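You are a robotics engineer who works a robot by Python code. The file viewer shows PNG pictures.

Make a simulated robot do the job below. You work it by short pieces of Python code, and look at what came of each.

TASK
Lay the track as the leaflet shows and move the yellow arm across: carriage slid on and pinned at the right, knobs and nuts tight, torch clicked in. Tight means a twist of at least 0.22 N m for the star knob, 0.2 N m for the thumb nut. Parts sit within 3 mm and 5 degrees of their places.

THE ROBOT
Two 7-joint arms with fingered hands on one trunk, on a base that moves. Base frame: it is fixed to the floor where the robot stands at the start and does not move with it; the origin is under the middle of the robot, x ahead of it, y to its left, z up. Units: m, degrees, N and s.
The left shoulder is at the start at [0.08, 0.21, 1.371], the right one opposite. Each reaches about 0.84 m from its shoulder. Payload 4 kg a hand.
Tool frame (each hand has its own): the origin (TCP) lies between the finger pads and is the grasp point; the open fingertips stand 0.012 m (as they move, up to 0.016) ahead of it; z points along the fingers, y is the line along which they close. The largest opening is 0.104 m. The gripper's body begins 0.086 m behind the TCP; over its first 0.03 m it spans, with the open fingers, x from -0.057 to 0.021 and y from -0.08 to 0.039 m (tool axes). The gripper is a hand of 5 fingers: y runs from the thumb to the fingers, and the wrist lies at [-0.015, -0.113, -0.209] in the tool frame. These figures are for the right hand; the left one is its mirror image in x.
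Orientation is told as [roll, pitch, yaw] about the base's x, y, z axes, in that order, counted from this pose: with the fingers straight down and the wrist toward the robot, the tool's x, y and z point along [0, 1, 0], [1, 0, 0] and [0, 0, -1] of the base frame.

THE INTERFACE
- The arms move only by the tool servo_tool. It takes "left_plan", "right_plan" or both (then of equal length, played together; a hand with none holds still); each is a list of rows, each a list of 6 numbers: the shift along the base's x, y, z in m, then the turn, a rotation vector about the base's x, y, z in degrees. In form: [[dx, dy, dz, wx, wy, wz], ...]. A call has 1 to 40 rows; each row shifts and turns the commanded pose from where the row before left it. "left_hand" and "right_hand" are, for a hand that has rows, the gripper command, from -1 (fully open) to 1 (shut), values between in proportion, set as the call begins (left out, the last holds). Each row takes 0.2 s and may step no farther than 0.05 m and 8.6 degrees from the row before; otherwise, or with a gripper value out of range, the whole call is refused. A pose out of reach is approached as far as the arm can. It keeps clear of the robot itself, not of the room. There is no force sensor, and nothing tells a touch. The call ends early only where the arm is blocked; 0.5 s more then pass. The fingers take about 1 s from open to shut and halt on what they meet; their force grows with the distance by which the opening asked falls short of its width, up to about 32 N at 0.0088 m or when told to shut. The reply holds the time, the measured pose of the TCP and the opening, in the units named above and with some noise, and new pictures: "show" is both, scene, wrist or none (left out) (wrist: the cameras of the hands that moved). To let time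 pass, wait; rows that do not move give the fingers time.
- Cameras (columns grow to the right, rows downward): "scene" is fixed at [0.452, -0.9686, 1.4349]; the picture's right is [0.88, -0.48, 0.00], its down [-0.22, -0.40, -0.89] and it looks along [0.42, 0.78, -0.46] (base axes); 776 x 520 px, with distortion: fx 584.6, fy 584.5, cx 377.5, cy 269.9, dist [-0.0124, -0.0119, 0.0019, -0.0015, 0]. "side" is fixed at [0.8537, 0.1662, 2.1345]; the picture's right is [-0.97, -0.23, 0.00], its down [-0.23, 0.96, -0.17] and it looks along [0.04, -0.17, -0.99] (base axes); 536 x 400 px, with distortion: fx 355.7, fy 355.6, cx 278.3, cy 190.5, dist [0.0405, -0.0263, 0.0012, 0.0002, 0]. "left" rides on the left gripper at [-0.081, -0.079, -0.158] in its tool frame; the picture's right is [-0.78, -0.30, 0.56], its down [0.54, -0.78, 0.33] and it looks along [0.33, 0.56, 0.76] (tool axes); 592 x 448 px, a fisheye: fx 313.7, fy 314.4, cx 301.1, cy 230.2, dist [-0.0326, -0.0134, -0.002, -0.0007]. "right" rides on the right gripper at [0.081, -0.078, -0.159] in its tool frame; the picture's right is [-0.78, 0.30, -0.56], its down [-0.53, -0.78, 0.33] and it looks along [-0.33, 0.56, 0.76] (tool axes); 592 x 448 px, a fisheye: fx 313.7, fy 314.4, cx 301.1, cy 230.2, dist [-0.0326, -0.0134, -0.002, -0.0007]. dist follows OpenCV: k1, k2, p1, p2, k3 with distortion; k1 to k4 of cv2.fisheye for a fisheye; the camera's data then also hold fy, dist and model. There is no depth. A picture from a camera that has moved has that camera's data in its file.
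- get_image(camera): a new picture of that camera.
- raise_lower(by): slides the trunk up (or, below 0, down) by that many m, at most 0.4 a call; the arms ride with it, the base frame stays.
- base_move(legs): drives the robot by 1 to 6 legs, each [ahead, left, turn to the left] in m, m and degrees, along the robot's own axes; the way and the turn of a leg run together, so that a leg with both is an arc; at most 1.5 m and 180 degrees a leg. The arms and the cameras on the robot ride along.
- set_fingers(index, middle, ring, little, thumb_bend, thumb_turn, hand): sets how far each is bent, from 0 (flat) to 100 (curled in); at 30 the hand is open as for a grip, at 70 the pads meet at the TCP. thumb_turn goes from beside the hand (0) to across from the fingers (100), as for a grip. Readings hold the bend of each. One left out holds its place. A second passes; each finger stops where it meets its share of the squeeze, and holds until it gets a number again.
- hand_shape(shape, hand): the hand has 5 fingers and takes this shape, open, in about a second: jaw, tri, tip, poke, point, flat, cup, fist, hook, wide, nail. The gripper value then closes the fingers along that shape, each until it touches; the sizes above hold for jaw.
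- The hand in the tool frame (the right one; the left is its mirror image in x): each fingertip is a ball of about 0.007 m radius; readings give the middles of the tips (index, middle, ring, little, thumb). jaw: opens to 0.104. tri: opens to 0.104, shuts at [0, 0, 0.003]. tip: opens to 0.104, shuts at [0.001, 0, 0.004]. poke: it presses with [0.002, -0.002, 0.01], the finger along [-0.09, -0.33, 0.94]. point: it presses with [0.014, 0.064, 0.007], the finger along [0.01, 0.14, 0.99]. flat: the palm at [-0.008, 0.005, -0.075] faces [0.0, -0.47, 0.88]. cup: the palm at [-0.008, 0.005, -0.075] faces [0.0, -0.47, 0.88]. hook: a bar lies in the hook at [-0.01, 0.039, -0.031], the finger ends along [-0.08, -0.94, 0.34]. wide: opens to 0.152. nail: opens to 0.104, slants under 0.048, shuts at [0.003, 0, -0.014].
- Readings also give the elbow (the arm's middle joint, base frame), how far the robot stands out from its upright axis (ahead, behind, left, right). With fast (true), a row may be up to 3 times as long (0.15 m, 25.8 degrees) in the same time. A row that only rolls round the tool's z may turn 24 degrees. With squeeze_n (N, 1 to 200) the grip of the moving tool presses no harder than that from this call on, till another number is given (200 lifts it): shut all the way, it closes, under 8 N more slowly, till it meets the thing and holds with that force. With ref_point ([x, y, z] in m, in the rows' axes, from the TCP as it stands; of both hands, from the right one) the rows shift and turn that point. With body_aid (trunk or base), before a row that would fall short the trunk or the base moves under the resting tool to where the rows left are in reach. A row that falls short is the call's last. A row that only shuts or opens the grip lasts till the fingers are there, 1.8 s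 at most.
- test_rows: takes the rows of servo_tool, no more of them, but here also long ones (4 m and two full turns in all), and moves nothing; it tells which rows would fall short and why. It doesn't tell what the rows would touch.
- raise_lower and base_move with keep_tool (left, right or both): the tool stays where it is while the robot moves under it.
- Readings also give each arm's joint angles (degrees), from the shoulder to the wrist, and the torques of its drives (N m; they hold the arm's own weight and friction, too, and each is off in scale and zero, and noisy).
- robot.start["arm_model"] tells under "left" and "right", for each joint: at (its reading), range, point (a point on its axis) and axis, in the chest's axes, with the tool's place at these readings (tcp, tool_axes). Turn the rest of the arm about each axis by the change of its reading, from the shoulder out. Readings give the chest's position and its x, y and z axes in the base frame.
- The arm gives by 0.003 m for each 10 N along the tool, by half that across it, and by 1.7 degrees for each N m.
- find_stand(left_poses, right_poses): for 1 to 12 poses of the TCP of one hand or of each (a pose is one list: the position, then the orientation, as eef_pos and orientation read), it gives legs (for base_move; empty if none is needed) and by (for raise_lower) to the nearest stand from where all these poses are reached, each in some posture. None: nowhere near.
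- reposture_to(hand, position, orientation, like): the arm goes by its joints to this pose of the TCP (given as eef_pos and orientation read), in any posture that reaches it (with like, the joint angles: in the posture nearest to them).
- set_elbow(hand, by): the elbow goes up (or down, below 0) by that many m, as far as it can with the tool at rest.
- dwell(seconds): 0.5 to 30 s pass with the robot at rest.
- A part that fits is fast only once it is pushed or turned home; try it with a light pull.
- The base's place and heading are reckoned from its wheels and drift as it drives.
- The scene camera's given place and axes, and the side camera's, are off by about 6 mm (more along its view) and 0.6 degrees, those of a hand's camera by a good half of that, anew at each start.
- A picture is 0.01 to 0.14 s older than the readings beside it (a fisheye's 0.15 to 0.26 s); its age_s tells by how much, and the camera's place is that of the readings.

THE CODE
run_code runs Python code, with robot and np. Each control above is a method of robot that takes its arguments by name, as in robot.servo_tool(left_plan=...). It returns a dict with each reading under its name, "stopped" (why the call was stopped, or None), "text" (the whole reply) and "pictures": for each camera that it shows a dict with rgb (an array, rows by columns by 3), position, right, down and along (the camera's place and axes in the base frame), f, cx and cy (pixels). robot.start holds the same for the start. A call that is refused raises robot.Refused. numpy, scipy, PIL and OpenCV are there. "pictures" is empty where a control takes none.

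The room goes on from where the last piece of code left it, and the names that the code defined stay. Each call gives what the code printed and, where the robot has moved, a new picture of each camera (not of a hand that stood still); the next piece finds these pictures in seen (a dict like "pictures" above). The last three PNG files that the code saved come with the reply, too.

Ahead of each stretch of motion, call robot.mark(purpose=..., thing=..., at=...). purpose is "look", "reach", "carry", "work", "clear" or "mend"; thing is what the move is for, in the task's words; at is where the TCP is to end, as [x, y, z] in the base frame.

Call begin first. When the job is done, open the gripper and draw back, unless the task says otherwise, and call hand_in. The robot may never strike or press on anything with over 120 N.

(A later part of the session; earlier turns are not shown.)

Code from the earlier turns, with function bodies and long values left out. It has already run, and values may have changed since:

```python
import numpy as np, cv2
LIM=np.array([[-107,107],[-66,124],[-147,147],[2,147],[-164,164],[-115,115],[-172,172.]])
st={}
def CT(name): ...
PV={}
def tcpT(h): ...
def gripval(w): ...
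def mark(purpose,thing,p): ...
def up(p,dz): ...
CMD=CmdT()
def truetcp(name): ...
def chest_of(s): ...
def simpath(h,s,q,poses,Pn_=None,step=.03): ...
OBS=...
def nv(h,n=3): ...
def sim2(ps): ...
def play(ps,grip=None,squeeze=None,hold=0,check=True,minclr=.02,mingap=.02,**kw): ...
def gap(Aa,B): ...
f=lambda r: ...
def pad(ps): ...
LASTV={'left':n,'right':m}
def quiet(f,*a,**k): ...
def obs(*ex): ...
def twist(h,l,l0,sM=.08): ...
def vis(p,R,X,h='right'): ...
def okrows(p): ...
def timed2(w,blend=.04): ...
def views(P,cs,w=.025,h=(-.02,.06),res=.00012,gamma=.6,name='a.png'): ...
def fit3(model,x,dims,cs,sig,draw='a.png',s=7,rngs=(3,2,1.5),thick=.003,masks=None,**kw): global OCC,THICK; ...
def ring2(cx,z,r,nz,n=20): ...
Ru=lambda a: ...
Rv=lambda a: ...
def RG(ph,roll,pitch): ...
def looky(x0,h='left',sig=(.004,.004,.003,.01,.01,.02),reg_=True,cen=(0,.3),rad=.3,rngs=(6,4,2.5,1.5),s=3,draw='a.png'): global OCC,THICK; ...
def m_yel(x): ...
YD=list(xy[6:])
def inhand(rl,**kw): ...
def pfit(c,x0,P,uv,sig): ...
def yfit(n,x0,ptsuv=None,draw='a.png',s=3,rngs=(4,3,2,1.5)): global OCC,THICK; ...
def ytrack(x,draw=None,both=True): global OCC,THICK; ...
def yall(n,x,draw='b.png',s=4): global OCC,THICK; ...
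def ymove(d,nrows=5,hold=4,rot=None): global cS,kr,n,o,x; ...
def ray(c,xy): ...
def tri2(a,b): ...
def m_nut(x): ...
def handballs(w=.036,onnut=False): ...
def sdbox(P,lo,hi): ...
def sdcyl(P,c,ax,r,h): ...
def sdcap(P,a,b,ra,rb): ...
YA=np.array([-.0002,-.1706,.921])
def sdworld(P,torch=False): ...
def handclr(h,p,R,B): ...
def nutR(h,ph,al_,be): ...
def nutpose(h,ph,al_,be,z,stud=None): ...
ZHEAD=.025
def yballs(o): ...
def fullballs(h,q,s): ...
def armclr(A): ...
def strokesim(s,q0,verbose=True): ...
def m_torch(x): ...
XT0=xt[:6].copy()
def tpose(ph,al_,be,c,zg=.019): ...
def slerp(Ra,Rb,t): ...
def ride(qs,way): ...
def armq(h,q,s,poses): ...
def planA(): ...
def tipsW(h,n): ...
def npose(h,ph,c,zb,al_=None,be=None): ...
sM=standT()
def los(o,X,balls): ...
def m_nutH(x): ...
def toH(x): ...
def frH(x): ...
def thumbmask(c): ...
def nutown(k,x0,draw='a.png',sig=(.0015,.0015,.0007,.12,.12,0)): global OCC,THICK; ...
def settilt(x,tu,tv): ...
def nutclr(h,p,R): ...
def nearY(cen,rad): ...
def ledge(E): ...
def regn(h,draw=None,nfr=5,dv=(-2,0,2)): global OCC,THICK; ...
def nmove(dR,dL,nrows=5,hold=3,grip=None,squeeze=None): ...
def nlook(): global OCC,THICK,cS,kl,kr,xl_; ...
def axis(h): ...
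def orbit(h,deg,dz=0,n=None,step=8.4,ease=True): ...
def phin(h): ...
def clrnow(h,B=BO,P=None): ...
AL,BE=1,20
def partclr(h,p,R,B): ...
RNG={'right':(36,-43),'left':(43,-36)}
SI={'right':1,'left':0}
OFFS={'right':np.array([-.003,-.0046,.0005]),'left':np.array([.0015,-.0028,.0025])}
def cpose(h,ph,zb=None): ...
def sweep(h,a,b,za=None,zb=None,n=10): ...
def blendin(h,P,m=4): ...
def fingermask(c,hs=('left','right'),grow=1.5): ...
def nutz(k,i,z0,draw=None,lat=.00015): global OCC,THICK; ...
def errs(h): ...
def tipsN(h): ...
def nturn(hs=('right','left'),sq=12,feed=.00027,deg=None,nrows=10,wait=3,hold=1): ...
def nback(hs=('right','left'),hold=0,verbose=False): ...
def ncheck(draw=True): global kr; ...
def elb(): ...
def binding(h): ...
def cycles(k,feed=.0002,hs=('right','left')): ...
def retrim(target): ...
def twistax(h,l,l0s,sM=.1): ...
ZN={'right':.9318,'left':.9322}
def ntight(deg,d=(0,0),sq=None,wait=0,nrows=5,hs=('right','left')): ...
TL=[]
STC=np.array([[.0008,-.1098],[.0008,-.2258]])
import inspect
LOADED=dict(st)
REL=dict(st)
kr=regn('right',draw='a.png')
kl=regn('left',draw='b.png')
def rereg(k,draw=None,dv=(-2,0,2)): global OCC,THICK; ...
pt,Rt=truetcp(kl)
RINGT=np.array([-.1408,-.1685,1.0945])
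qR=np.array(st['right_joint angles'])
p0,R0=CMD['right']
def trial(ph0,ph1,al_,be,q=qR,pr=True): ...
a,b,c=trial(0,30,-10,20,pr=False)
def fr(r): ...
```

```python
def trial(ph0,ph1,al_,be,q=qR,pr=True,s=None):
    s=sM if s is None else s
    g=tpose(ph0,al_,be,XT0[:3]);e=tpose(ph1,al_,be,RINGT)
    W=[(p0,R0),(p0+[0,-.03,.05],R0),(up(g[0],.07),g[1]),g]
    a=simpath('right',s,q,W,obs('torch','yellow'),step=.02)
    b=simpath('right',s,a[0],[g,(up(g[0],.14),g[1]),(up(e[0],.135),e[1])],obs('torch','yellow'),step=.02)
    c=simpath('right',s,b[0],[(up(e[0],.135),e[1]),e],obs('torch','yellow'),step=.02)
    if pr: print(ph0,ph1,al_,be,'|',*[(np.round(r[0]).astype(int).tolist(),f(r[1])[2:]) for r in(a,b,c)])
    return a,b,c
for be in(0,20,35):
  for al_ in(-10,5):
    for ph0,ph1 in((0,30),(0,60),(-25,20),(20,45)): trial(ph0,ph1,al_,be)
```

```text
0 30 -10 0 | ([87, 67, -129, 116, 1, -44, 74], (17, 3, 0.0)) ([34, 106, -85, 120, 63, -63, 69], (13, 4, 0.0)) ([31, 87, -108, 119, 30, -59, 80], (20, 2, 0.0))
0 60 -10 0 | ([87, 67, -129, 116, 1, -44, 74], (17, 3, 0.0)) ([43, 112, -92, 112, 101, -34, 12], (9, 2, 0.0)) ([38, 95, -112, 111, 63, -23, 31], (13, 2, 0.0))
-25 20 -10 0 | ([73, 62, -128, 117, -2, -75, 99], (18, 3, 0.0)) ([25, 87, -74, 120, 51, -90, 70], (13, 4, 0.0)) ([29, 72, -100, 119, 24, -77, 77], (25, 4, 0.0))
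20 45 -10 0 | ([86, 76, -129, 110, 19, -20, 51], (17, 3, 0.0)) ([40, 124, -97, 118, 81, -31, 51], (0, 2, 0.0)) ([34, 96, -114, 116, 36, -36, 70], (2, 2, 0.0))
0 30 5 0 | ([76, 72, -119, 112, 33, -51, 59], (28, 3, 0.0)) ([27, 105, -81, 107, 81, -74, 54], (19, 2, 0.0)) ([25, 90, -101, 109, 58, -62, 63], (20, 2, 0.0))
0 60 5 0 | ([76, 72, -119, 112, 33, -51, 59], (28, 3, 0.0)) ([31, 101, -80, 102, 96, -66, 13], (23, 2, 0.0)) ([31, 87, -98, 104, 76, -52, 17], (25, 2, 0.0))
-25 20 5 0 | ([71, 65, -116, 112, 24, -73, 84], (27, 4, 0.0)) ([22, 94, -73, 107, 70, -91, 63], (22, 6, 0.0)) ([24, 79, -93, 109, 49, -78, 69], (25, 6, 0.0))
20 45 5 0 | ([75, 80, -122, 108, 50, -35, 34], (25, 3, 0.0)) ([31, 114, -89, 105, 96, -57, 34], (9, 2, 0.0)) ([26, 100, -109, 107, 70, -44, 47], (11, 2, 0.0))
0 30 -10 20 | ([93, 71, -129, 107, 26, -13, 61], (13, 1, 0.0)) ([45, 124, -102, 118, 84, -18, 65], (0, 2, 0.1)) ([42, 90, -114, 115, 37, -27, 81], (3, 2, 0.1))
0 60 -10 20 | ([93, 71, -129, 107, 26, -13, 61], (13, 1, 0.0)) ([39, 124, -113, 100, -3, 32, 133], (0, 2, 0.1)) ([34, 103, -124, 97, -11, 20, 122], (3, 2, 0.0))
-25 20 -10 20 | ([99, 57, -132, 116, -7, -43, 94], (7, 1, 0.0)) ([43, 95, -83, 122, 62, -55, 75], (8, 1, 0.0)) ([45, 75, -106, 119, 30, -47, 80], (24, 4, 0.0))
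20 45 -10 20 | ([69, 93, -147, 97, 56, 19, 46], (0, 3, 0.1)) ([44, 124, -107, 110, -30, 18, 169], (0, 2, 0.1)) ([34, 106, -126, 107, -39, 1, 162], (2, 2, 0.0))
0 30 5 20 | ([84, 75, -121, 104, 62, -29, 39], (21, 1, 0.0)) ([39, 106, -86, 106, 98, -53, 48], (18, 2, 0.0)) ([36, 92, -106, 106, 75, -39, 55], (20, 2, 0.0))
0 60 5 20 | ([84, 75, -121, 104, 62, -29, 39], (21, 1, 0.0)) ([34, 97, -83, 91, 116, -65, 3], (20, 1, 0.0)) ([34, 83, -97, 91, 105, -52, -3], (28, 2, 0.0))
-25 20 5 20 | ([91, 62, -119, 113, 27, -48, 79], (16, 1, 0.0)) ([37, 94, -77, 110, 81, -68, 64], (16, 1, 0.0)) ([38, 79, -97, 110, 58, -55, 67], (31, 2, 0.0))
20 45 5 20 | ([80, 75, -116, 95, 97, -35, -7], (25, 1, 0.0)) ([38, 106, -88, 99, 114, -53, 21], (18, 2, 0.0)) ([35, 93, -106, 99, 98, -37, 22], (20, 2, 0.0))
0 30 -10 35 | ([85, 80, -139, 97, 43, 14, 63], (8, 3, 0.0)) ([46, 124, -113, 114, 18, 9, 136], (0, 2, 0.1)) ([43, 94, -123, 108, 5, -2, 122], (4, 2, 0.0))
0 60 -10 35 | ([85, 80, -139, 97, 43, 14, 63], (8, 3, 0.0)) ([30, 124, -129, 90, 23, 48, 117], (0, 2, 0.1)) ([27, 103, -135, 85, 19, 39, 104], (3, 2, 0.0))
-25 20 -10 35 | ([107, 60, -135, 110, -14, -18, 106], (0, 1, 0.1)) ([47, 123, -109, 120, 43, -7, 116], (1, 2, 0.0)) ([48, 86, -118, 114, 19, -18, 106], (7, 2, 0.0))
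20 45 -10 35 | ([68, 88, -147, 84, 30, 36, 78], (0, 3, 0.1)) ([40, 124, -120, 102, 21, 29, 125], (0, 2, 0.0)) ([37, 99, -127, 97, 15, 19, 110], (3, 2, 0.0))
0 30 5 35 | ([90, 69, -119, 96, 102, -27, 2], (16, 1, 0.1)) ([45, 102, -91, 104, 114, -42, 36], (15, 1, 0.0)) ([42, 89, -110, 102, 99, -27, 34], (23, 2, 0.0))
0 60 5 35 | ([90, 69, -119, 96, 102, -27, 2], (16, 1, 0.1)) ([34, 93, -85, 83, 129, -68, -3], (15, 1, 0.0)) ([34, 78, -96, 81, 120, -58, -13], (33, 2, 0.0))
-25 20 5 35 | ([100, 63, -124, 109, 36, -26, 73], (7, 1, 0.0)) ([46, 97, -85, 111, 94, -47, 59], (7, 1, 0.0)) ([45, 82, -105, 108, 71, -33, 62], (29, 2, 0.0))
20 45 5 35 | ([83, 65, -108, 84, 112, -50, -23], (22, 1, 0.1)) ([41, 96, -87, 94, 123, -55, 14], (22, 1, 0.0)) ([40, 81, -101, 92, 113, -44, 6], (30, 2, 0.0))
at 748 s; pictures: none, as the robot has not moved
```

```python
print([k for k in robot.start.keys()]);print(robot.start['text'][:1500])
for zc in(1.383,1.455):
  s=np.r_[sM[:3],zc];print('trunk',zc)
  pc,Rc=chest_of(s);pp=p0+[0,0,zc-1.383]
  for al_,be in((5,0),(15,0),(5,15),(15,15),(25,10)):
    for ph0,ph1 in((0,30),(-20,20),(-20,0)):
        g=tpose(ph0,al_,be,XT0[:3]);e=tpose(ph1,al_,be,RINGT)
        a=simpath('right',s,qR,[(pp,R0),(p0+[0,-.03,.08],R0),(up(g[0],.08),g[1]),g],obs('torch','yellow'),step=.02)
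        b=simpath('right',s,a[0],[g,(up(g[0],.14),g[1]),(up(e[0],.135),e[1])],obs('torch','yellow'),step=.02)
        c=simpath('right',s,b[0],[(up(e[0],.135),e[1]),e],obs('torch','yellow'),step=.02)
        print(ph0,ph1,al_,be,'|',*[(np.round(r[0]).astype(int).tolist(),f(r[1])[2:4]) for r in(a,b,c)])
```

```text
['stopped', 'text', 't', 'left_eef_pos', 'left_orientation', 'left_width', 'left_shape', 'left_bend', 'left_fingertips', 'left_joint angles', 'left_joint torques', 'left_elbow', 'right_eef_pos', 'right_orientation', 'right_width', 'right_shape', 'right_bend', 'right_fingertips', 'right_joint angles', 'right_joint torques', 'right_elbow', 'trunk travel left (down, up)', 'robot x, y, heading', 'stands out', 'chest position', 'chest axes', 'pictures', 'arm_model']
t: 0.0
left_eef_pos: [0.4555, 0.1715, 1.162]
left_orientation: [0.0, 0.0, 0.0]
left_width: 0.1038
left_shape: jaw
left_bend: [30.0, 30.0, 30.0, 30.0, 30.0, 97.0]
left_fingertips: [[-0.0066, 0.0584, 0.0026], [0.011, 0.0583, 0.0039], [0.0274, 0.0599, 0.0003], [0.0427, 0.057, -0.0186], [0.0003, -0.0583, 0.0023]]
left_joint angles: [-4.1, 29.9, -1.1, 121.1, -2.9, -114.0, 3.2]
left_joint torques: [0.2, 8.77, -0.19, 2.26, -0.09, 0.9, -0.07]
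left_elbow: [0.2117, 0.2007, 1.1011]
right_eef_pos: [0.5163, -0.1588, 1.1845]
right_orientation: [0.1, 0.0, 0.0]
right_width: 0.1033
right_shape: jaw
right_bend: [30.0, 30.0, 30.0, 30.0, 30.0, 97.0]
right_fingertips: [[0.0061, 0.0579, 0.0031], [-0.011, 0.0591, 0.0039], [-0.0278, 0.0594, 0.0001], [-0.043, 0.0576, -0.019], [-0.0003, -0.0591, 0.0018]]
right_joint angles: [26.3, 49.5, -41.8, 107.7, 22.7, -107.2, 29.4]
right_joint torques: [-0.78, 12.1, 2.48, 2.42, -0.49, 0.8, 0.02]
right_elbow: [0.2682, -0.3192, 1.1636]
trunk travel left (down, up): [-0.746, 0.094]
robot x, y, heading: [0.0005, -0.0018, -0.3]
stands out: [0.591, 0.27, 0.279, 0.387]
chest position: [0.0028, 0.0003, 1.3705]
chest axes: [[1.0, 0.0, -0.0026], [0.0, 1.0, 0.0002], [0.0026, -0.0002, 1.0]]
trunk 1.383
0 30 5 0 | ([76, 71, -118, 112, 33, -52, 57], (27, 4)) ([27, 103, -80, 107, 80, -76, 54], (20, 2)) ([26, 89, -100, 109, 57, -64, 62], (22, 2))
-20 20 5 0 | ([72, 66, -116, 113, 25, -69, 79], (26, 4)) ([22, 96, -75, 107, 71, -89, 64], (22, 4)) ([24, 81, -94, 109, 50, -77, 70], (27, 6))
-20 0 5 0 | ([72, 66, -116, 113, 25, -69, 79], (26, 4)) ([16, 96, -76, 105, 67, -101, 85], (13, 6)) ([17, 82, -95, 107, 49, -89, 92], (15, 6))
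0 30 15 0 | ([70, 72, -112, 105, 49, -59, 49], (35, 4)) ([21, 102, -79, 97, 87, -84, 48], (22, 2)) ([21, 88, -95, 100, 70, -71, 53], (24, 2))
-20 20 15 0 | ([69, 68, -109, 107, 42, -71, 70], (33, 4)) ([19, 97, -75, 98, 80, -93, 58], (22, 6)) ([20, 83, -91, 101, 63, -79, 62], (24, 6))
-20 0 15 0 | ([69, 68, -109, 107, 42, -71, 70], (33, 4)) ([16, 98, -76, 97, 78, -100, 79], (15, 6)) ([17, 84, -92, 100, 62, -87, 84], (17, 6))
0 30 5 15 | ([85, 71, -118, 107, 53, -37, 43], (22, 1)) ([36, 102, -82, 107, 91, -61, 50], (21, 2)) ([35, 88, -101, 107, 68, -48, 57], (23, 2))
-20 20 5 15 | ([87, 63, -117, 112, 29, -51, 72], (19, 1)) ([33, 95, -76, 110, 79, -73, 64], (20, 1)) ([35, 80, -96, 110, 56, -60, 68], (31, 2))
-20 0 5 15 | ([87, 63, -117, 112, 29, -51, 72], (19, 1)) ([28, 96, -76, 113, 70, -85, 91], (20, 1)) ([29, 81, -98, 114, 46, -73, 97], (29, 2))
0 30 15 15 | ([79, 69, -110, 101, 65, -50, 36], (27, 1)) ([30, 99, -79, 97, 96, -74, 46], (25, 2)) ([30, 85, -95, 99, 79, -60, 48], (27, 2))
-20 20 15 15 | ([82, 64, -110, 107, 47, -57, 64], (25, 1)) ([29, 95, -75, 100, 87, -81, 59], (25, 1)) ([30, 80, -92, 102, 69, -67, 61], (31, 2))
-20 0 15 15 | ([82, 64, -110, 107, 47, -57, 64], (25, 1)) ([27, 96, -75, 105, 80, -86, 85], (25, 1)) ([28, 82, -94, 107, 61, -73, 89], (29, 2))
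0 30 25 10 | ([69, 70, -105, 95, 69, -63, 36], (37, 1)) ([21, 99, -78, 87, 97, -88, 43], (25, 2)) ([22, 85, -92, 90, 83, -74, 44], (27, 2))
-20 20 25 10 | ([73, 66, -104, 99, 58, -68, 58], (34, 1)) ([21, 95, -74, 89, 91, -91, 55], (23, 6)) ([23, 81, -88, 92, 77, -78, 55], (25, 6))
-20 0 25 10 | ([73, 66, -104, 99, 58, -68, 58], (34, 1)) ([21, 96, -75, 93, 88, -93, 77], (21, 6)) ([23, 82, -90, 96, 73, -80, 79], (23, 6))
trunk 1.455
0 30 5 0 | ([73, 66, -127, 101, 22, -43, 66], (19, 3)) ([26, 97, -92, 110, 69, -68, 59], (20, 3)) ([24, 81, -110, 105, 45, -57, 67], (28, 2))
-20 20 5 0 | ([71, 60, -125, 102, 16, -60, 84], (22, 3)) ([23, 87, -84, 110, 59, -84, 66], (23, 3)) ([24, 72, -103, 105, 39, -70, 71], (33, 6))
-20 0 5 0 | ([71, 60, -125, 102, 16, -60, 84], (22, 3)) ([16, 85, -83, 108, 55, -98, 86], (16, 6)) ([18, 71, -101, 103, 36, -84, 92], (18, 6))
0 30 15 0 | ([66, 69, -122, 96, 42, -48, 55], (24, 3)) ([22, 97, -89, 100, 80, -75, 51], (25, 3)) ([20, 82, -105, 97, 61, -62, 56], (29, 2))
-20 20 15 0 | ([67, 63, -118, 97, 34, -61, 73], (28, 3)) ([20, 89, -83, 101, 72, -86, 60], (29, 6)) ([20, 75, -100, 97, 54, -72, 64], (31, 6))
-20 0 15 0 | ([67, 63, -118, 97, 34, -61, 73], (28, 3)) ([16, 89, -83, 100, 68, -94, 82], (20, 6)) ([17, 75, -99, 97, 52, -81, 85], (22, 6))
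0 30 5 15 | ([78, 69, -129, 96, 41, -24, 56], (17, 3)) ([35, 103, -99, 109, 84, -46, 55], (18, 3)) ([31, 86, -115, 103, 57, -36, 65], (22, 2))
-20 20 5 15 | ([85, 59, -126, 102, 19, -41, 80], (20, 3)) ([34, 90, -89, 112, 68, -64, 68], (21, 3)) ([35, 73, -107, 106, 45, -52, 72], (35, 4))
-20 0 5 15 | ([85, 59, -126, 102, 19, -41, 80], (20, 3)) ([28, 85, -86, 115, 56, -81, 93], (21, 3)) ([30, 70, -106, 109, 33, -68, 98], (32, 4))
0 30 15 15 | ([73, 70, -123, 92, 62, -34, 41], (23, 3)) ([30, 97, -92, 100, 91, -62, 48], (24, 3)) ([28, 83, -108, 96, 74, -48, 50], (28, 2))
-20 20 15 15 | ([79, 62, -120, 97, 40, -45, 69], (26, 3)) ([30, 89, -86, 103, 80, -71, 61], (27, 1)) ([30, 75, -102, 98, 62, -57, 62], (36, 2))
-20 0 15 15 | ([79, 62, -120, 97, 40, -45, 69], (26, 3)) ([28, 89, -85, 107, 70, -79, 87], (27, 1)) ([28, 74, -103, 103, 50, -65, 90], (37, 2))
0 30 25 10 | ([65, 68, -116, 87, 68, -50, 36], (30, 3)) ([22, 94, -88, 90, 93, -77, 44], (29, 2)) ([21, 80, -102, 87, 79, -63, 44], (31, 2))
-20 20 25 10 | ([70, 63, -114, 91, 55, -55, 60], (33, 3)) ([22, 90, -83, 93, 85, -82, 55], (32, 6)) ([22, 76, -97, 89, 71, -68, 55], (34, 6))
-20 0 25 10 | ([70, 63, -114, 91, 55, -55, 60], (33, 3)) ([23, 90, -83, 96, 81, -85, 79], (29, 6)) ([23, 75, -98, 93, 65, -71, 79], (31, 6))
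at 748 s; pictures: none, as the robot has not moved
```

```python
qL=np.array(st['left_joint angles']);pl,Rl=CMD['left']
a,b,c=trial(-15,25,3,0)
BRs=[fullballs('right',q,sM)[0] for q in(b[0],c[0])]
res=[]
for ph in(-15,-30,-45,-60):
 for al_ in(-30,-15,0,15):
  for be in(0,20,40):
   R=nutR('left',ph,al_,be)
   for u in(-.14,-.10,-.06,-.02):
    for v in(-.04,0,.04):
     for z in(1.02,1.06,1.10,1.14):
        p=np.array([u,v,z]);cam=p+R@[-.081,-.079,-.158]
        if not all(vis(p,R,RINGT+[du,0,dz],'left') for dz in(-.06,0,.05) for du in(-.02,.02)): continue
        d=RINGT-cam;el=np.degrees(np.arcsin(-d[2]/np.linalg.norm(d)));az=np.degrees(np.arctan2(d[1],d[0]))
        res.append((ph,al_,be,u,v,z,round(np.linalg.norm(d),3),round(el),round(az),vis(p,R,np.array([-.14,-.17,.93]),'left'),vis(p,R,np.array([0,-.17,.93]),'left')))
print(len(res))
out=[]
for r in res:
    if r[6]>.25 or r[7]>45 or r[8]>-45: continue
    R=nutR('left',*r[:3]);p=np.array(r[3:6])
    q,d=simpath('left',sM,qL,[(pl,Rl),(pl+[0,.03,.04],Rl),(p,R)],obs('yellow','pin'),step=.05)
    g=min(gap(fullballs('left',q,sM)[0],B) for B in BRs)
    if d['mg']>15 and g>.04 and d['err']<.5: out.append((r,d['mg'],round(g,3),q.round().astype(int).tolist()))
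print(len(out))
for o in sorted(out,key=lambda o:o[0][6]+o[0][7]*.002+abs(o[0][0])*.0005)[:30]: print(o)
```

```text
-15 25 3 0 | ([74, 68, -119, 114, 23, -64, 77], (26, 4, 0.0)) ([25, 98, -76, 109, 72, -83, 60], (21, 4, 0.0)) ([26, 83, -97, 111, 50, -71, 67], (28, 2, 0.0))
code279:2: RuntimeWarning: invalid value encountered in arccos
  m=np.array([1 if h=='right' else -1,1,1]);r=((X-p)@R)*m-camR_;a=np.arccos(r@al/np.linalg.norm(r));k=313*a*(1-.033*a*a)/np.hypot(r@rt,r@dn);uv=np.array([301+k*(r@rt),230+k*(r@dn)])
1363
125
((-15, -30, 20, -0.06, -0.04, 1.06, np.float64(0.184), 25, -63, 1, 1), 29, np.float64(0.103), [77, 53, -114, 103, 21, -11, 47])
((-30, -30, 0, -0.1, -0.04, 1.06, np.float64(0.194), 19, -46, 1, 1), 24, np.float64(0.073), [82, 54, -120, 113, 3, -20, 46])
((-30, -30, 20, -0.1, -0.04, 1.02, np.float64(0.219), 10, -61, 1, 1), 16, np.float64(0.099), [68, 71, -131, 95, 50, 16, 29])
((-15, -30, 20, -0.1, -0.04, 1.06, np.float64(0.204), 23, -52, 1, 1), 20, np.float64(0.088), [87, 52, -121, 109, 16, -12, 48])
((-30, -15, 0, -0.1, -0.04, 1.06, np.float64(0.183), 32, -49, 1, 1), 33, np.float64(0.068), [66, 68, -113, 113, 25, -35, 46])
((-15, -15, 40, -0.1, -0.04, 1.02, np.float64(0.221), 19, -72, 1, 1), 27, np.float64(0.116), [80, 51, -111, 92, 109, -25, -25])
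((-30, -30, 0, -0.06, -0.04, 1.1, np.float64(0.189), 33, -57, 1, 1), 35, np.float64(0.081), [72, 62, -110, 111, 15, -23, 46])
((-15, -30, 0, -0.1, 0, 1.1, np.float64(0.205), 30, -46, 1, 1), 20, np.float64(0.093), [86, 55, -119, 122, -7, -37, 59])
((-30, -30, 20, -0.06, -0.04, 1.06, np.float64(0.214), 22, -71, 1, 1), 16, np.float64(0.1), [58, 83, -131, 93, 65, 20, 28])
((-30, -30, 40, -0.02, -0.04, 1.02, np.float64(0.243), 8, -92, 1, 1), 37, np.float64(0.149), [54, 42, -77, 58, 127, -55, -64])
((-30, -30, 40, -0.06, -0.04, 1.02, np.float64(0.245), 8, -82, 1, 1), 39, np.float64(0.125), [66, 40, -86, 68, 125, -53, -63])
((-45, -30, 0, -0.1, -0.04, 1.06, np.float64(0.222), 16, -55, 1, 1), 24, np.float64(0.071), [73, 71, -122, 105, 34, 1, 27])
((-15, -15, 20, -0.1, -0.04, 1.06, np.float64(0.198), 36, -59, 1, 1), 33, np.float64(0.091), [73, 63, -113, 110, 36, -27, 48])
((-15, 0, 40, -0.14, -0.04, 1.02, np.float64(0.221), 26, -71, 1, 1), 31, np.float64(0.111), [76, 63, -115, 99, 96, -27, 6])
((-15, -30, 20, -0.1, 0, 1.06, np.float64(0.234), 20, -58, 1, 1), 18, np.float64(0.125), [88, 60, -122, 108, 26, -4, 43])
((-15, 15, 40, -0.14, -0.04, 1.02, np.float64(0.209), 33, -84, 1, 1), 38, np.float64(0.116), [67, 65, -108, 95, 93, -42, 22])
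((-45, -30, 20, -0.1, -0.04, 1.02, np.float64(0.242), 9, -69, 1, 1), 30, np.float64(0.095), [76, 45, -100, 84, 117, -45, -67])
((-30, -30, 0, -0.1, -0.04, 1.1, np.float64(0.21), 29, -46, 1, 1), 27, np.float64(0.065), [80, 60, -116, 118, 9, -24, 47])
((-15, -30, 20, -0.06, -0.04, 1.1, np.float64(0.204), 36, -63, 1, 1), 31, np.float64(0.095), [76, 58, -110, 108, 25, -16, 49])
((-30, -30, 20, -0.1, -0.04, 1.06, np.float64(0.229), 20, -61, 1, 1), 18, np.float64(0.084), [69, 77, -128, 101, 55, 13, 28])
((-30, -15, 40, -0.06, -0.04, 1.02, np.float64(0.235), 18, -89, 1, 1), 41, np.float64(0.129), [61, 50, -91, 72, 118, -49, -40])
((-45, -15, 0, -0.1, -0.04, 1.06, np.float64(0.208), 28, -57, 1, 1), 29, np.float64(0.066), [63, 81, -118, 107, 55, -16, 20])
((-15, -15, 20, -0.14, -0.04, 1.06, np.float64(0.218), 32, -49, 1, 1), 25, np.float64(0.083), [81, 62, -118, 117, 30, -28, 50])
((-30, -15, 40, -0.1, -0.04, 1.02, np.float64(0.239), 18, -79, 1, 1), 36, np.float64(0.111), [71, 49, -99, 81, 116, -46, -39])
((-30, 15, 40, -0.14, -0.04, 1.02, np.float64(0.211), 32, -88, 1, 1), 42, np.float64(0.107), [60, 65, -104, 85, 105, -53, 2])
((-30, -15, 20, -0.06, -0.04, 1.06, np.float64(0.209), 34, -78, 1, 1), 37, np.float64(0.103), [62, 72, -109, 94, 98, -21, -10])
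((-30, 0, 40, -0.1, -0.04, 1.02, np.float64(0.225), 26, -88, 1, 1), 41, np.float64(0.115), [62, 59, -100, 80, 110, -48, -17])
((-30, 15, 40, -0.1, -0.04, 1.02, np.float64(0.214), 32, -101, 1, 1), 43, np.float64(0.12), [53, 65, -99, 76, 108, -56, -2])
((-15, -30, 20, -0.1, -0.04, 1.1, np.float64(0.222), 32, -52, 1, 1), 22, np.float64(0.077), [85, 57, -116, 115, 20, -17, 50])
((-30, 0, 40, -0.14, -0.04, 1.02, np.float64(0.23), 25, -77, 1, 1), 36, np.float64(0.103), [70, 59, -106, 89, 108, -45, -16])
at 748 s; pictures: none, as the robot has not moved
```

```python
RLv=nutR('left',-22,0,38);PLv=np.array([-.11,-.035,1.03])
print([vis(PLv,RLv,RINGT+[du,0,dz],'left') for dz in(-.12,-.06,0,.05,.1,.15) for du in(-.02,.02)])
pl,Rl=CMD['left']
PL=timed2([CMD['left'],(pl+[0,.012,.035],Rl,.10),(PLv,RLv,.2)],.025)
B=handballs(.038)
print([(round(c[0]*1000),c[1],c[2]) for c in (handclr('left',p+OFFS['left'],R,B) for p,R in PL)])
STC[SI['right']]=[.0009,-.2237]
PR=blendin('right',sweep('right',phin('right'),8,n=5),4)
print([(round(c[0]*1000),c[1],c[2]) for c in (handclr('right',p+OFFS['right'],R,B) for p,R in PR)])
ps=pad({'left':PL,'right':PR});sim2(ps)
```

```text
[1, 1, 1, 1, 1, 1, 1, 1, 0, 0, 0, 0]
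[(7, 'pin', 'thumb'), (18, 'pin', 'thumb'), (24, 'cap', 'index'), (38, 'cap', 'index'), (59, 'hub', 'index'), (78, 'pin', 'middle'), (93, 'pin', 'middle'), (100, 'pin', 'middle')]
[(15, 'foot', 'middle'), (15, 'foot', 'middle'), (15, 'foot', 'middle'), (15, 'foot', 'middle'), (15, 'foot', 'middle'), (16, 'foot', 'middle')]
 sim: min clr 0.042 at row 0 elbow [-0.29  0.22  1.24] | min margin 37 at 6 [  70.   61. -105.   92.  100.  -39.   -3.] | max err 0.0001 | end [  70.   61. -105.   92.  100.  -39.   -3.] [-0.41  0.3   1.24]
 sim: min clr 0.014 at row 0 elbow [-0.29 -0.53  1.21] | min margin 39 at 4 [  33.   65. -108.   73.   49.  -29.   62.] | max err 0.0001 | end [  33.   65. -108.   73.   49.  -29.   62.] [-0.26 -0.54  1.26]
 rows 7 arm gap 0.024 at 0 (np.int64(5), np.int64(5)) end 0.151
at 748 s; pictures: none, as the robot has not moved
```

```python
mark('clear','thumb nut (left hand draws back, right re-centres)',PLv)
r=quiet(play,ps,hold=1,check=False);assert r is not None
FREE2=dict(st);print('free',*errs('right'),tipsN('right'),st['right_joint torques'])
mark('work','thumb nut',tcpT('right')[0])
ntight(16,sq=32,wait=3,nrows=5,hs=('right',))
twist('right',st,FREE2);twistax('right',st,[FREE2]);
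```

```text
free [1.1, 0.8, -0.5] [-0.01, 0.1, -0.19] [[8.2, 26.7, 4.2], [-9.4, 25.8, 4.3], [-0.2, -27.4, 2.6]] [-0.17, 13.06, 4.77, 2.19, -0.45, 0.68, 0.05]
r -8 [5.1, 10.1, 3.8] [0.82, -0.62, -0.1] [[9.9, 5.9, 4.9], [-7.8, 7.6, 5.5], [5.2, -0.4, -2.2]] [4.7, 10.3, -0.32, -0.35, 0.05, -3.42, -0.59]
right F,M tool [16.62 12.68  4.87  0.06  0.04 -0.07] sd [0.54 0.96 1.26 0.08 0.08 0.06] res [-0.8 -1.5 -0.4  1.3 -2.2 -1.1  0.6  0.8  0.5]
right F [15.  15.5  1.2] M [0.06 0.06 0.11] about stud 0.04 +- 0.1 r [4.3 8.9] res [-0.6 -1.2 -0.4  1.  -1.6 -0.7  0.4  0.6  0.6]
at 753 s; pictures: scene, right, left, side
```

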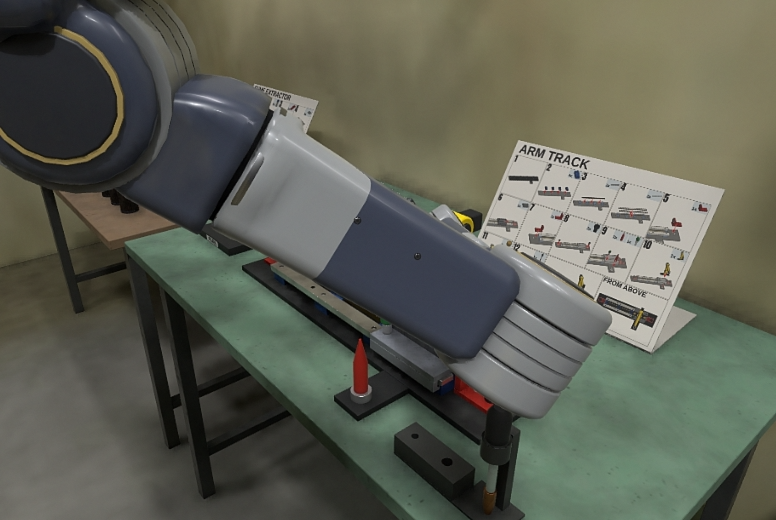

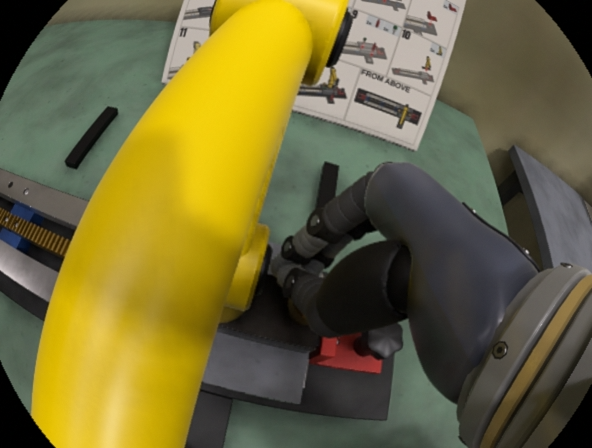

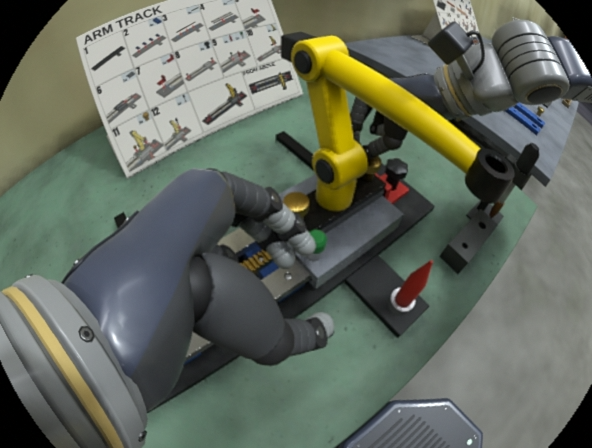

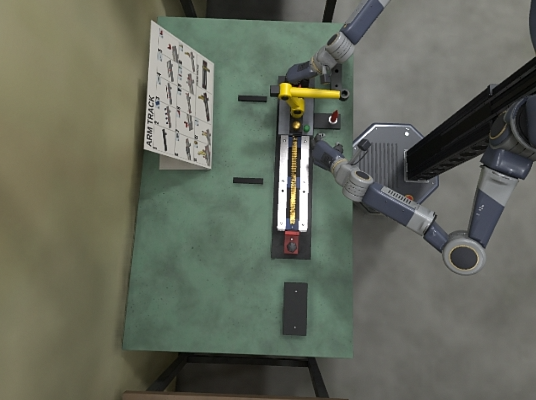

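```python
print(st['right_bend'],st['right_width'],st['right_fingertips'])
kl=nv('left',5);PV[kl]=np.r_[PV[LASTV['left']][:3],0,0,0];LASTV['left']=kl;rereg(kl,draw='b.png',dv=(-3,0,3))
kr=nv('right',5);PV[kr]=np.r_[PV[LASTV['right']][:3],0,0,0];LASTV['right']=kr;rereg(kr)
views(np.array([0,-.226,.93]),[CT(kl),CT(kr)],w=.04,h=(-.02,.06),res=.00014)
xy=fit3(m_yel,np.r_[0,-.169,.921,0,0,0],YD,[CT(kl)],[.003,.003,.0005,.003,.003,.02],draw='c.png',s=3,rngs=(5,3,2,1.5),masks=[fingermask(CT(kl),grow=2)])
```

```text
[67.0, 68.0, 100.0, 100.0, 69.0, 100.0] 0.0 [[0.0099, 0.0059, 0.0049], [-0.0078, 0.0076, 0.0055], [-0.0249, -0.004, -0.0666], [-0.0366, -0.005, -0.0706], [0.0052, -0.0004, -0.0022]]
n 270 of 294 mad 0.11 inl 0.94
L275 [-107.2  -33.  1034. ] cmd [-2.8 -2.  -4. ] [ 0.19  0.16 -0.58] cam [ 0.3 -1.9  0.5] [0.07 0.07 0.01] read [-0.2 -0.4  1.4] [-0.01 -0.08  0.03]
n 272 of 292 mad 0.18 inl 0.83
R276 [   5.8 -214.1  962.9] cmd [-1.4 -5.9 -6.4] [-0.54  0.86 -0.19] cam [ 0.3 -1.5  2. ] [ 0.18  0.14 -0.16] read [ 0.5 -0.9  1.4] [ 0.28  0.25 -0.29]
 right dir [-0.83 -0.55  0.  ] el 42
 right dir [-0.5  -0.86  0.  ] el 69
n 216 of 245 mad 0.19 inl 0.82
pos [  -1.65 -170.87  921.01] rpy [ 0.01 -0.11 -0.35] dims [] sd [0.16 0.25 0.25] [0.09 0.04 0.11]
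at 753 s; pictures: b.png, a.png, c.png
```

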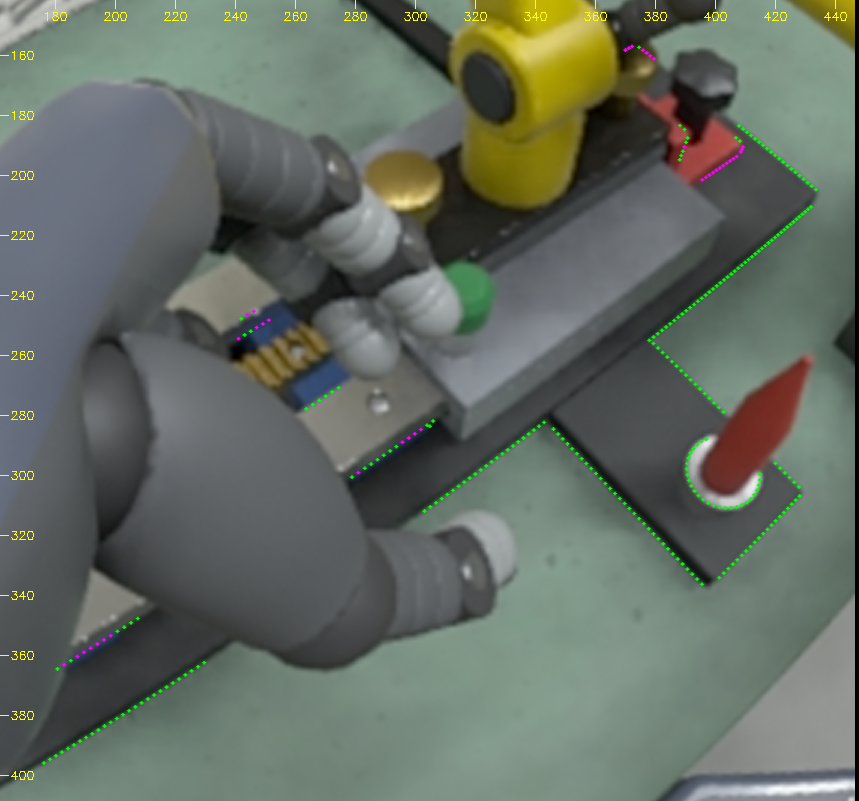

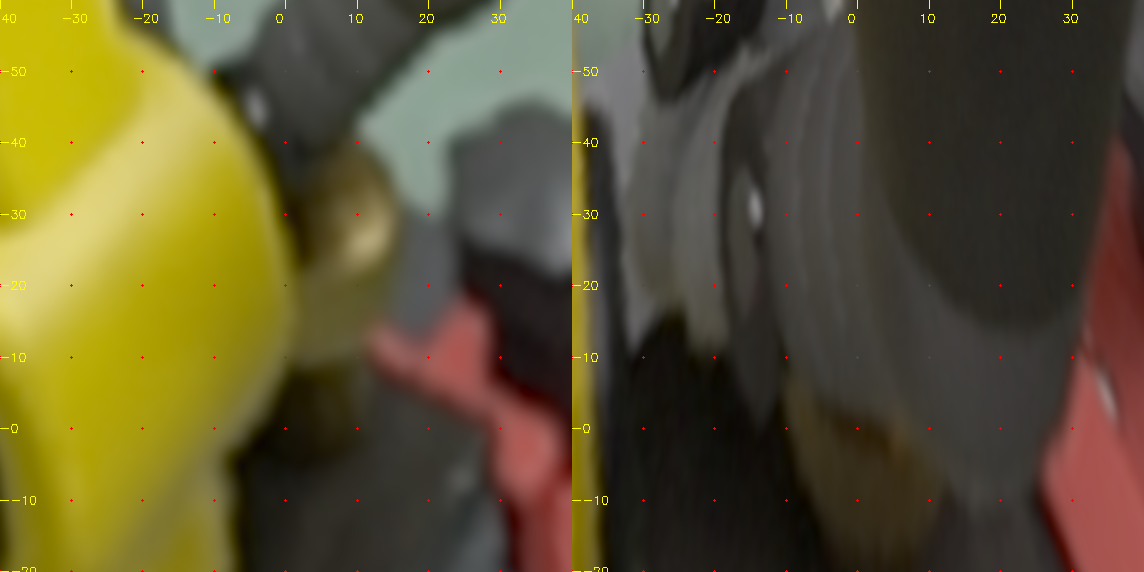

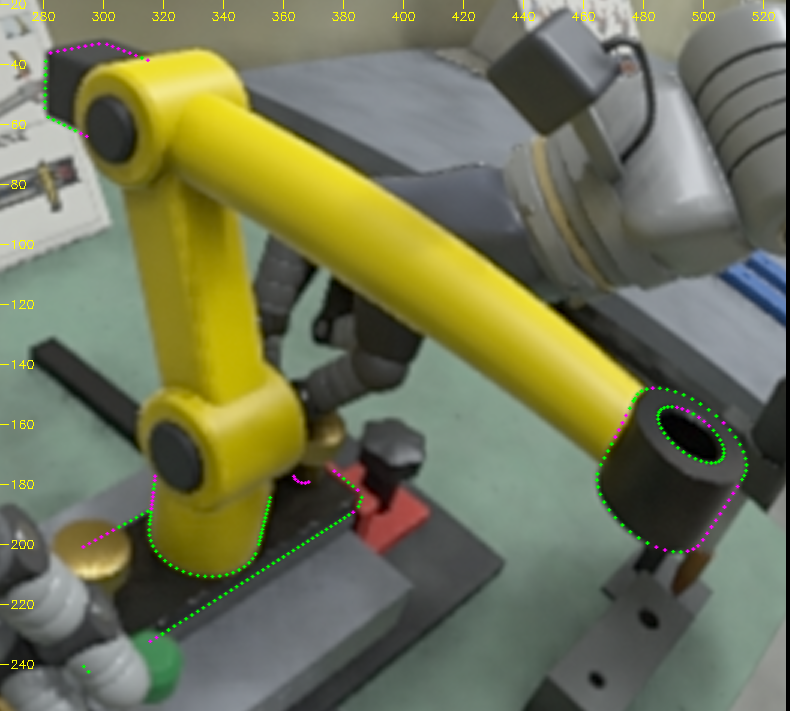

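```python
print([(l['right_width'],l['left_width'],l['right_bend'],l['left_bend']) for l in (TL[0],TL[1],LOADED,REL)])
print([gripval(w) for w in(0,.01,.02,.038)],AL,BE)
YA[:]=[-.0012,-.1706,.921]
for be in(20,15,10,5):
    print(be,[(ph,)+(lambda c:(round(c[0]*1000),c[1],c[2]))(handclr('right',*npose('right',ph,(-.0008,-.2285),.931,al_=1,be=be),handballs(.038))) for ph in(30,20,10,0,-10,-20)])
for l in TL[:3]+[LOADED]:
    print(np.round(np.array(l['right_fingertips'])[[0,1,4]]*1000,1).tolist(),np.round(np.array(l['left_fingertips'])[[0,1,4]]*1000,1).tolist(),l['right_joint torques'],l['right_eef_pos'],l['right_orientation'])
```

```text
[(0.0149, 0.0162, [64.0, 65.0, 100.0, 100.0, 62.0, 100.0], [64.0, 65.0, 100.0, 100.0, 61.0, 100.0]), (0.0137, 0.0161, [63.0, 70.0, 100.0, 100.0, 62.0, 100.0], [64.0, 66.0, 100.0, 100.0, 61.0, 100.0]), (0.0137, 0.0157, [63.0, 69.0, 100.0, 100.0, 62.0, 100.0], [64.0, 66.0, 100.0, 100.0, 61.0, 100.0]), (0.0367, 0.0378, [55.0, 56.0, 95.0, 96.0, 56.0, 100.0], [55.0, 56.0, 95.0, 96.0, 56.0, 100.0])]
[1.0, 0.8076923076923077, 0.6153846153846154, 0.26923076923076916] 1 20
20 [(30, 8, 'hub', 'index'), (20, 14, 'hub', 'index'), (10, 15, 'foot', 'middle'), (0, 14, 'foot', 'middle'), (-10, 14, 'foot', 'middle'), (-20, 14, 'foot', 'middle')]
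15 [(30, 7, 'hub', 'index'), (20, 12, 'hub', 'index'), (10, 15, 'foot', 'middle'), (0, 15, 'foot', 'middle'), (-10, 15, 'foot', 'middle'), (-20, 15, 'foot', 'middle')]
10 [(30, 5, 'hub', 'index'), (20, 11, 'hub', 'index'), (10, 16, 'foot', 'middle'), (0, 16, 'foot', 'middle'), (-10, 16, 'foot', 'middle'), (-20, 16, 'foot', 'middle')]
5 [(30, 2, 'hub', 'index'), (20, 9, 'hub', 'index'), (10, 15, 'hub', 'index'), (0, 17, 'foot', 'middle'), (-10, 16, 'foot', 'middle'), (-20, 17, 'foot', 'middle')]
[[8.4, 15.2, 4.3], [-7.8, 14.5, 3.2], [-1.4, -18.6, 2.3]] [[-9.0, 15.4, 3.7], [10.4, 13.3, 2.7], [-2.0, -18.5, 2.8]] [0.62, 13.14, 4.56, 1.75, -0.54, 0.21, 0.16] [0.9116, -0.3893, 0.9602] [20.1, 1.0, 9.9]
[[9.7, 14.7, 3.9], [-11.2, 10.3, 1.9], [-0.6, -17.9, 2.0]] [[-8.9, 13.5, 3.6], [10.4, 13.3, 2.7], [-2.2, -18.0, 3.1]] [-0.92, 12.08, 5.43, 3.69, -0.88, 1.24, 0.37] [0.9109, -0.3938, 0.9586] [19.8, 1.0, -2.4]
[[9.0, 15.1, 3.6], [-9.0, 9.9, 3.0], [-2.7, -17.4, 1.3]] [[-8.9, 13.5, 3.6], [9.0, 14.1, 2.6], [-2.2, -18.0, 3.1]] [-1.76, 12.74, 5.27, 3.42, -0.88, 1.36, 0.43] [0.9104, -0.3938, 0.9588] [19.7, 1.0, -9.1]
[[9.0, 15.1, 3.6], [-9.0, 9.9, 3.0], [-2.7, -17.4, 1.3]] [[-8.9, 13.5, 3.6], [9.0, 14.1, 2.6], [-2.2, -18.0, 3.1]] [-1.76, 12.74, 5.27, 3.42, -0.88, 1.36, 0.43] [0.9104, -0.3938, 0.9588] [19.7, 1.0, -9.1]
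at 753 s; pictures: none, as the robot has not moved
```

```python
BE=12;STC[SI['right']]=[.0001,-.2267];ZN['right']=.9308
p,R=CMD['right'];pe,Re=cpose('right',12)
mark('mend','thumb nut',pe+OFFS['right'])
P=[(p,R),(p+[.003,.005,.007],R),(p+[.002,.003,.012],slerp(R,Re,.1)),(pe+[0,.001,.012],slerp(R,Re,.4)),(pe+[0,0,.009],slerp(R,Re,.7)),(pe+[0,0,.004],slerp(R,Re,.93)),(pe,Re)]
assert okrows(P)
print([(round(c[0]*1000),c[1],c[2]) for c in (handclr('right',p_+OFFS['right'],R_,handballs(.038)) for p_,R_ in P)])
r=quiet(play,{'right':P},grip={'right':gripval(.038)},squeeze=200,hold=2,check=False);assert r is not None
FREE3=dict(st);print('free',*errs('right'),tipsN('right'),st['right_joint torques'])
kr=nv('right',5);PV[kr]=np.r_[PV['R273'][:3],0,0,0];LASTV['right']=kr;rereg(kr)
STC0=STC.copy();o=nutz(kr,SI['right'],.931,lat=.003,draw='a.png');print(o)
pt,Rt=truetcp(kr);c=np.r_[STC[SI['right']]+np.array(o[2])/1000,o[0]/1000+ZHEAD];print(c,'nut head in tool',Rt.T@(c-pt)*1000, 'with z fixed',Rt.T@(np.r_[c[:2],.931+ZHEAD]-pt)*1000)
```

```text
[(15, 'foot', 'middle'), (17, 'hub', 'thumb'), (19, 'hub', 'index'), (19, 'hub', 'index'), (18, 'hub', 'index'), (15, 'hub', 'index'), (15, 'hub', 'index')]
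free [0.2, 2.0, 0.5] [0.12, -0.08, -0.39] [[9.8, 25.9, 3.7], [-8.5, 26.3, 4.2], [-0.1, -27.4, 3.2]] [-0.63, 13.61, 4.8, 1.78, -0.57, 0.57, 0.05]
n 149 of 175 mad 0.08 inl 0.95
R277 [  -0.  -224.9  959.5] cmd [ 4.   2.5 -3.9] [0.   0.41 0.29] cam [ 0.5 -0.5  0.1] [ 0.2   0.28 -0.2 ] read [ 0.9 -0.6  0.6] [ 0.12  0.34 -0.1 ]
(np.float64(931.1), np.float64(0.7), [-1.4, -1.3], 58)
[-0.0013 -0.228   0.9561] nut head in tool [-3.4505 -1.8325  2.7452] with z fixed [-3.4711 -1.8315  2.8431]
at 755 s; pictures: scene, right, side, a.png
```

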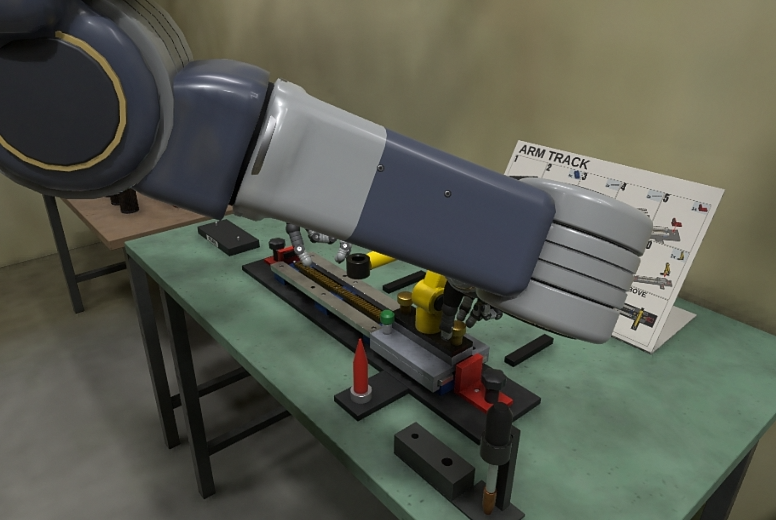

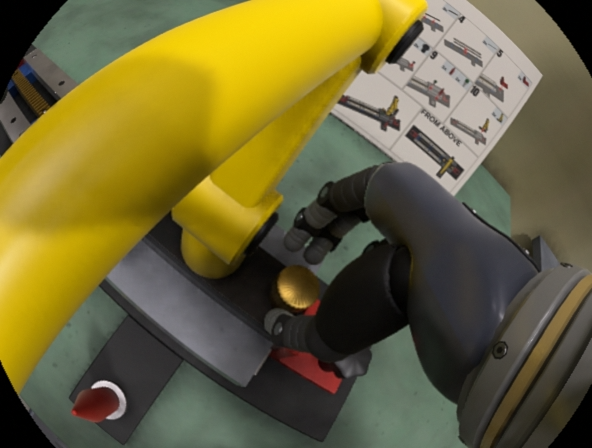

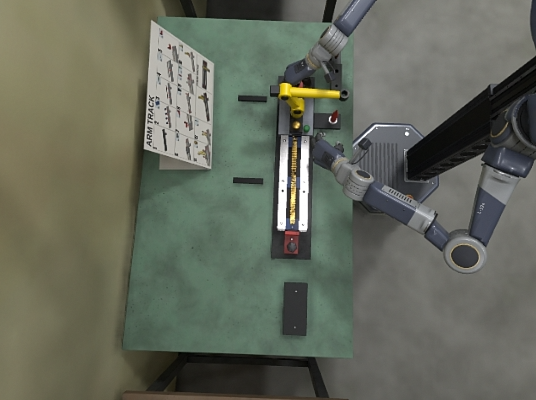

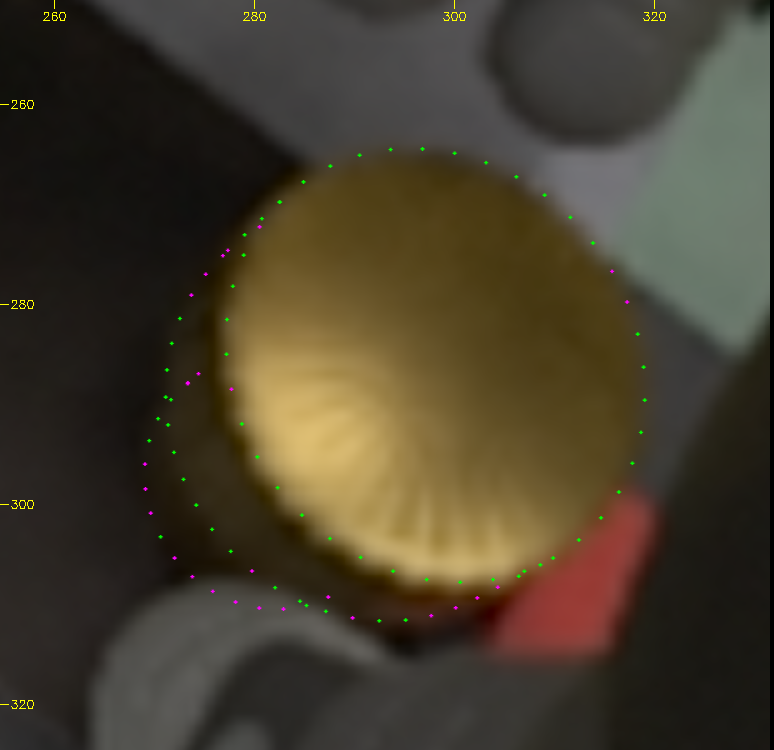

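```python
p,R=CMD['right'];d=R@np.array([-.0039,-.0013,-.0004]);print(d*1000)
r=quiet(play,{'right':[(p,R),(p+d*.6,R),(p+d,R)]},hold=2,check=False);assert r is not None
FREE3=dict(st);print('free',*errs('right'),tipsN('right'),st['right_joint torques'])
def nutlook(z=.931):
    global kr
    kr=nv('right',5);PV[kr]=np.r_[PV[LASTV['right']][:3],0,0,0];LASTV['right']=kr;rereg(kr)
    o=nutz(kr,SI['right'],z,lat=.003,draw='a.png');print(o)
    pt,Rt=truetcp(kr);c=np.r_[STC[SI['right']]+np.array(o[2])/1000,o[0]/1000+ZHEAD];print(c,'nut head in tool',Rt.T@(c-pt)*1000)
nutlook()
```

```text
[-0.4681 -4.0845 -0.3968]
free [-0.0, 2.5, 0.7] [0.22, -0.06, -0.39] [[9.8, 25.9, 3.7], [-8.5, 26.3, 4.2], [-0.1, -27.4, 3.2]] [-0.82, 13.76, 4.69, 1.55, -0.44, 0.65, 0.02]
n 185 of 211 mad 0.07 inl 0.95
R278 [  -0.5 -229.   959. ] cmd [ 3.9  2.5 -3.8] [-0.15  0.47  0.42] cam [-1.1  1.   1.5] [ 0.06  0.31 -0.13] read [0.6 0.  0.9] [0.06 0.41 0.03]
(np.float64(931.3), np.float64(0.7), [-1.4, -1.6], 59)
[-0.0013 -0.2283  0.9563] nut head in tool [ 0.2483 -0.6569  2.8609]
at 756 s; pictures: scene, right, side, a.png
```

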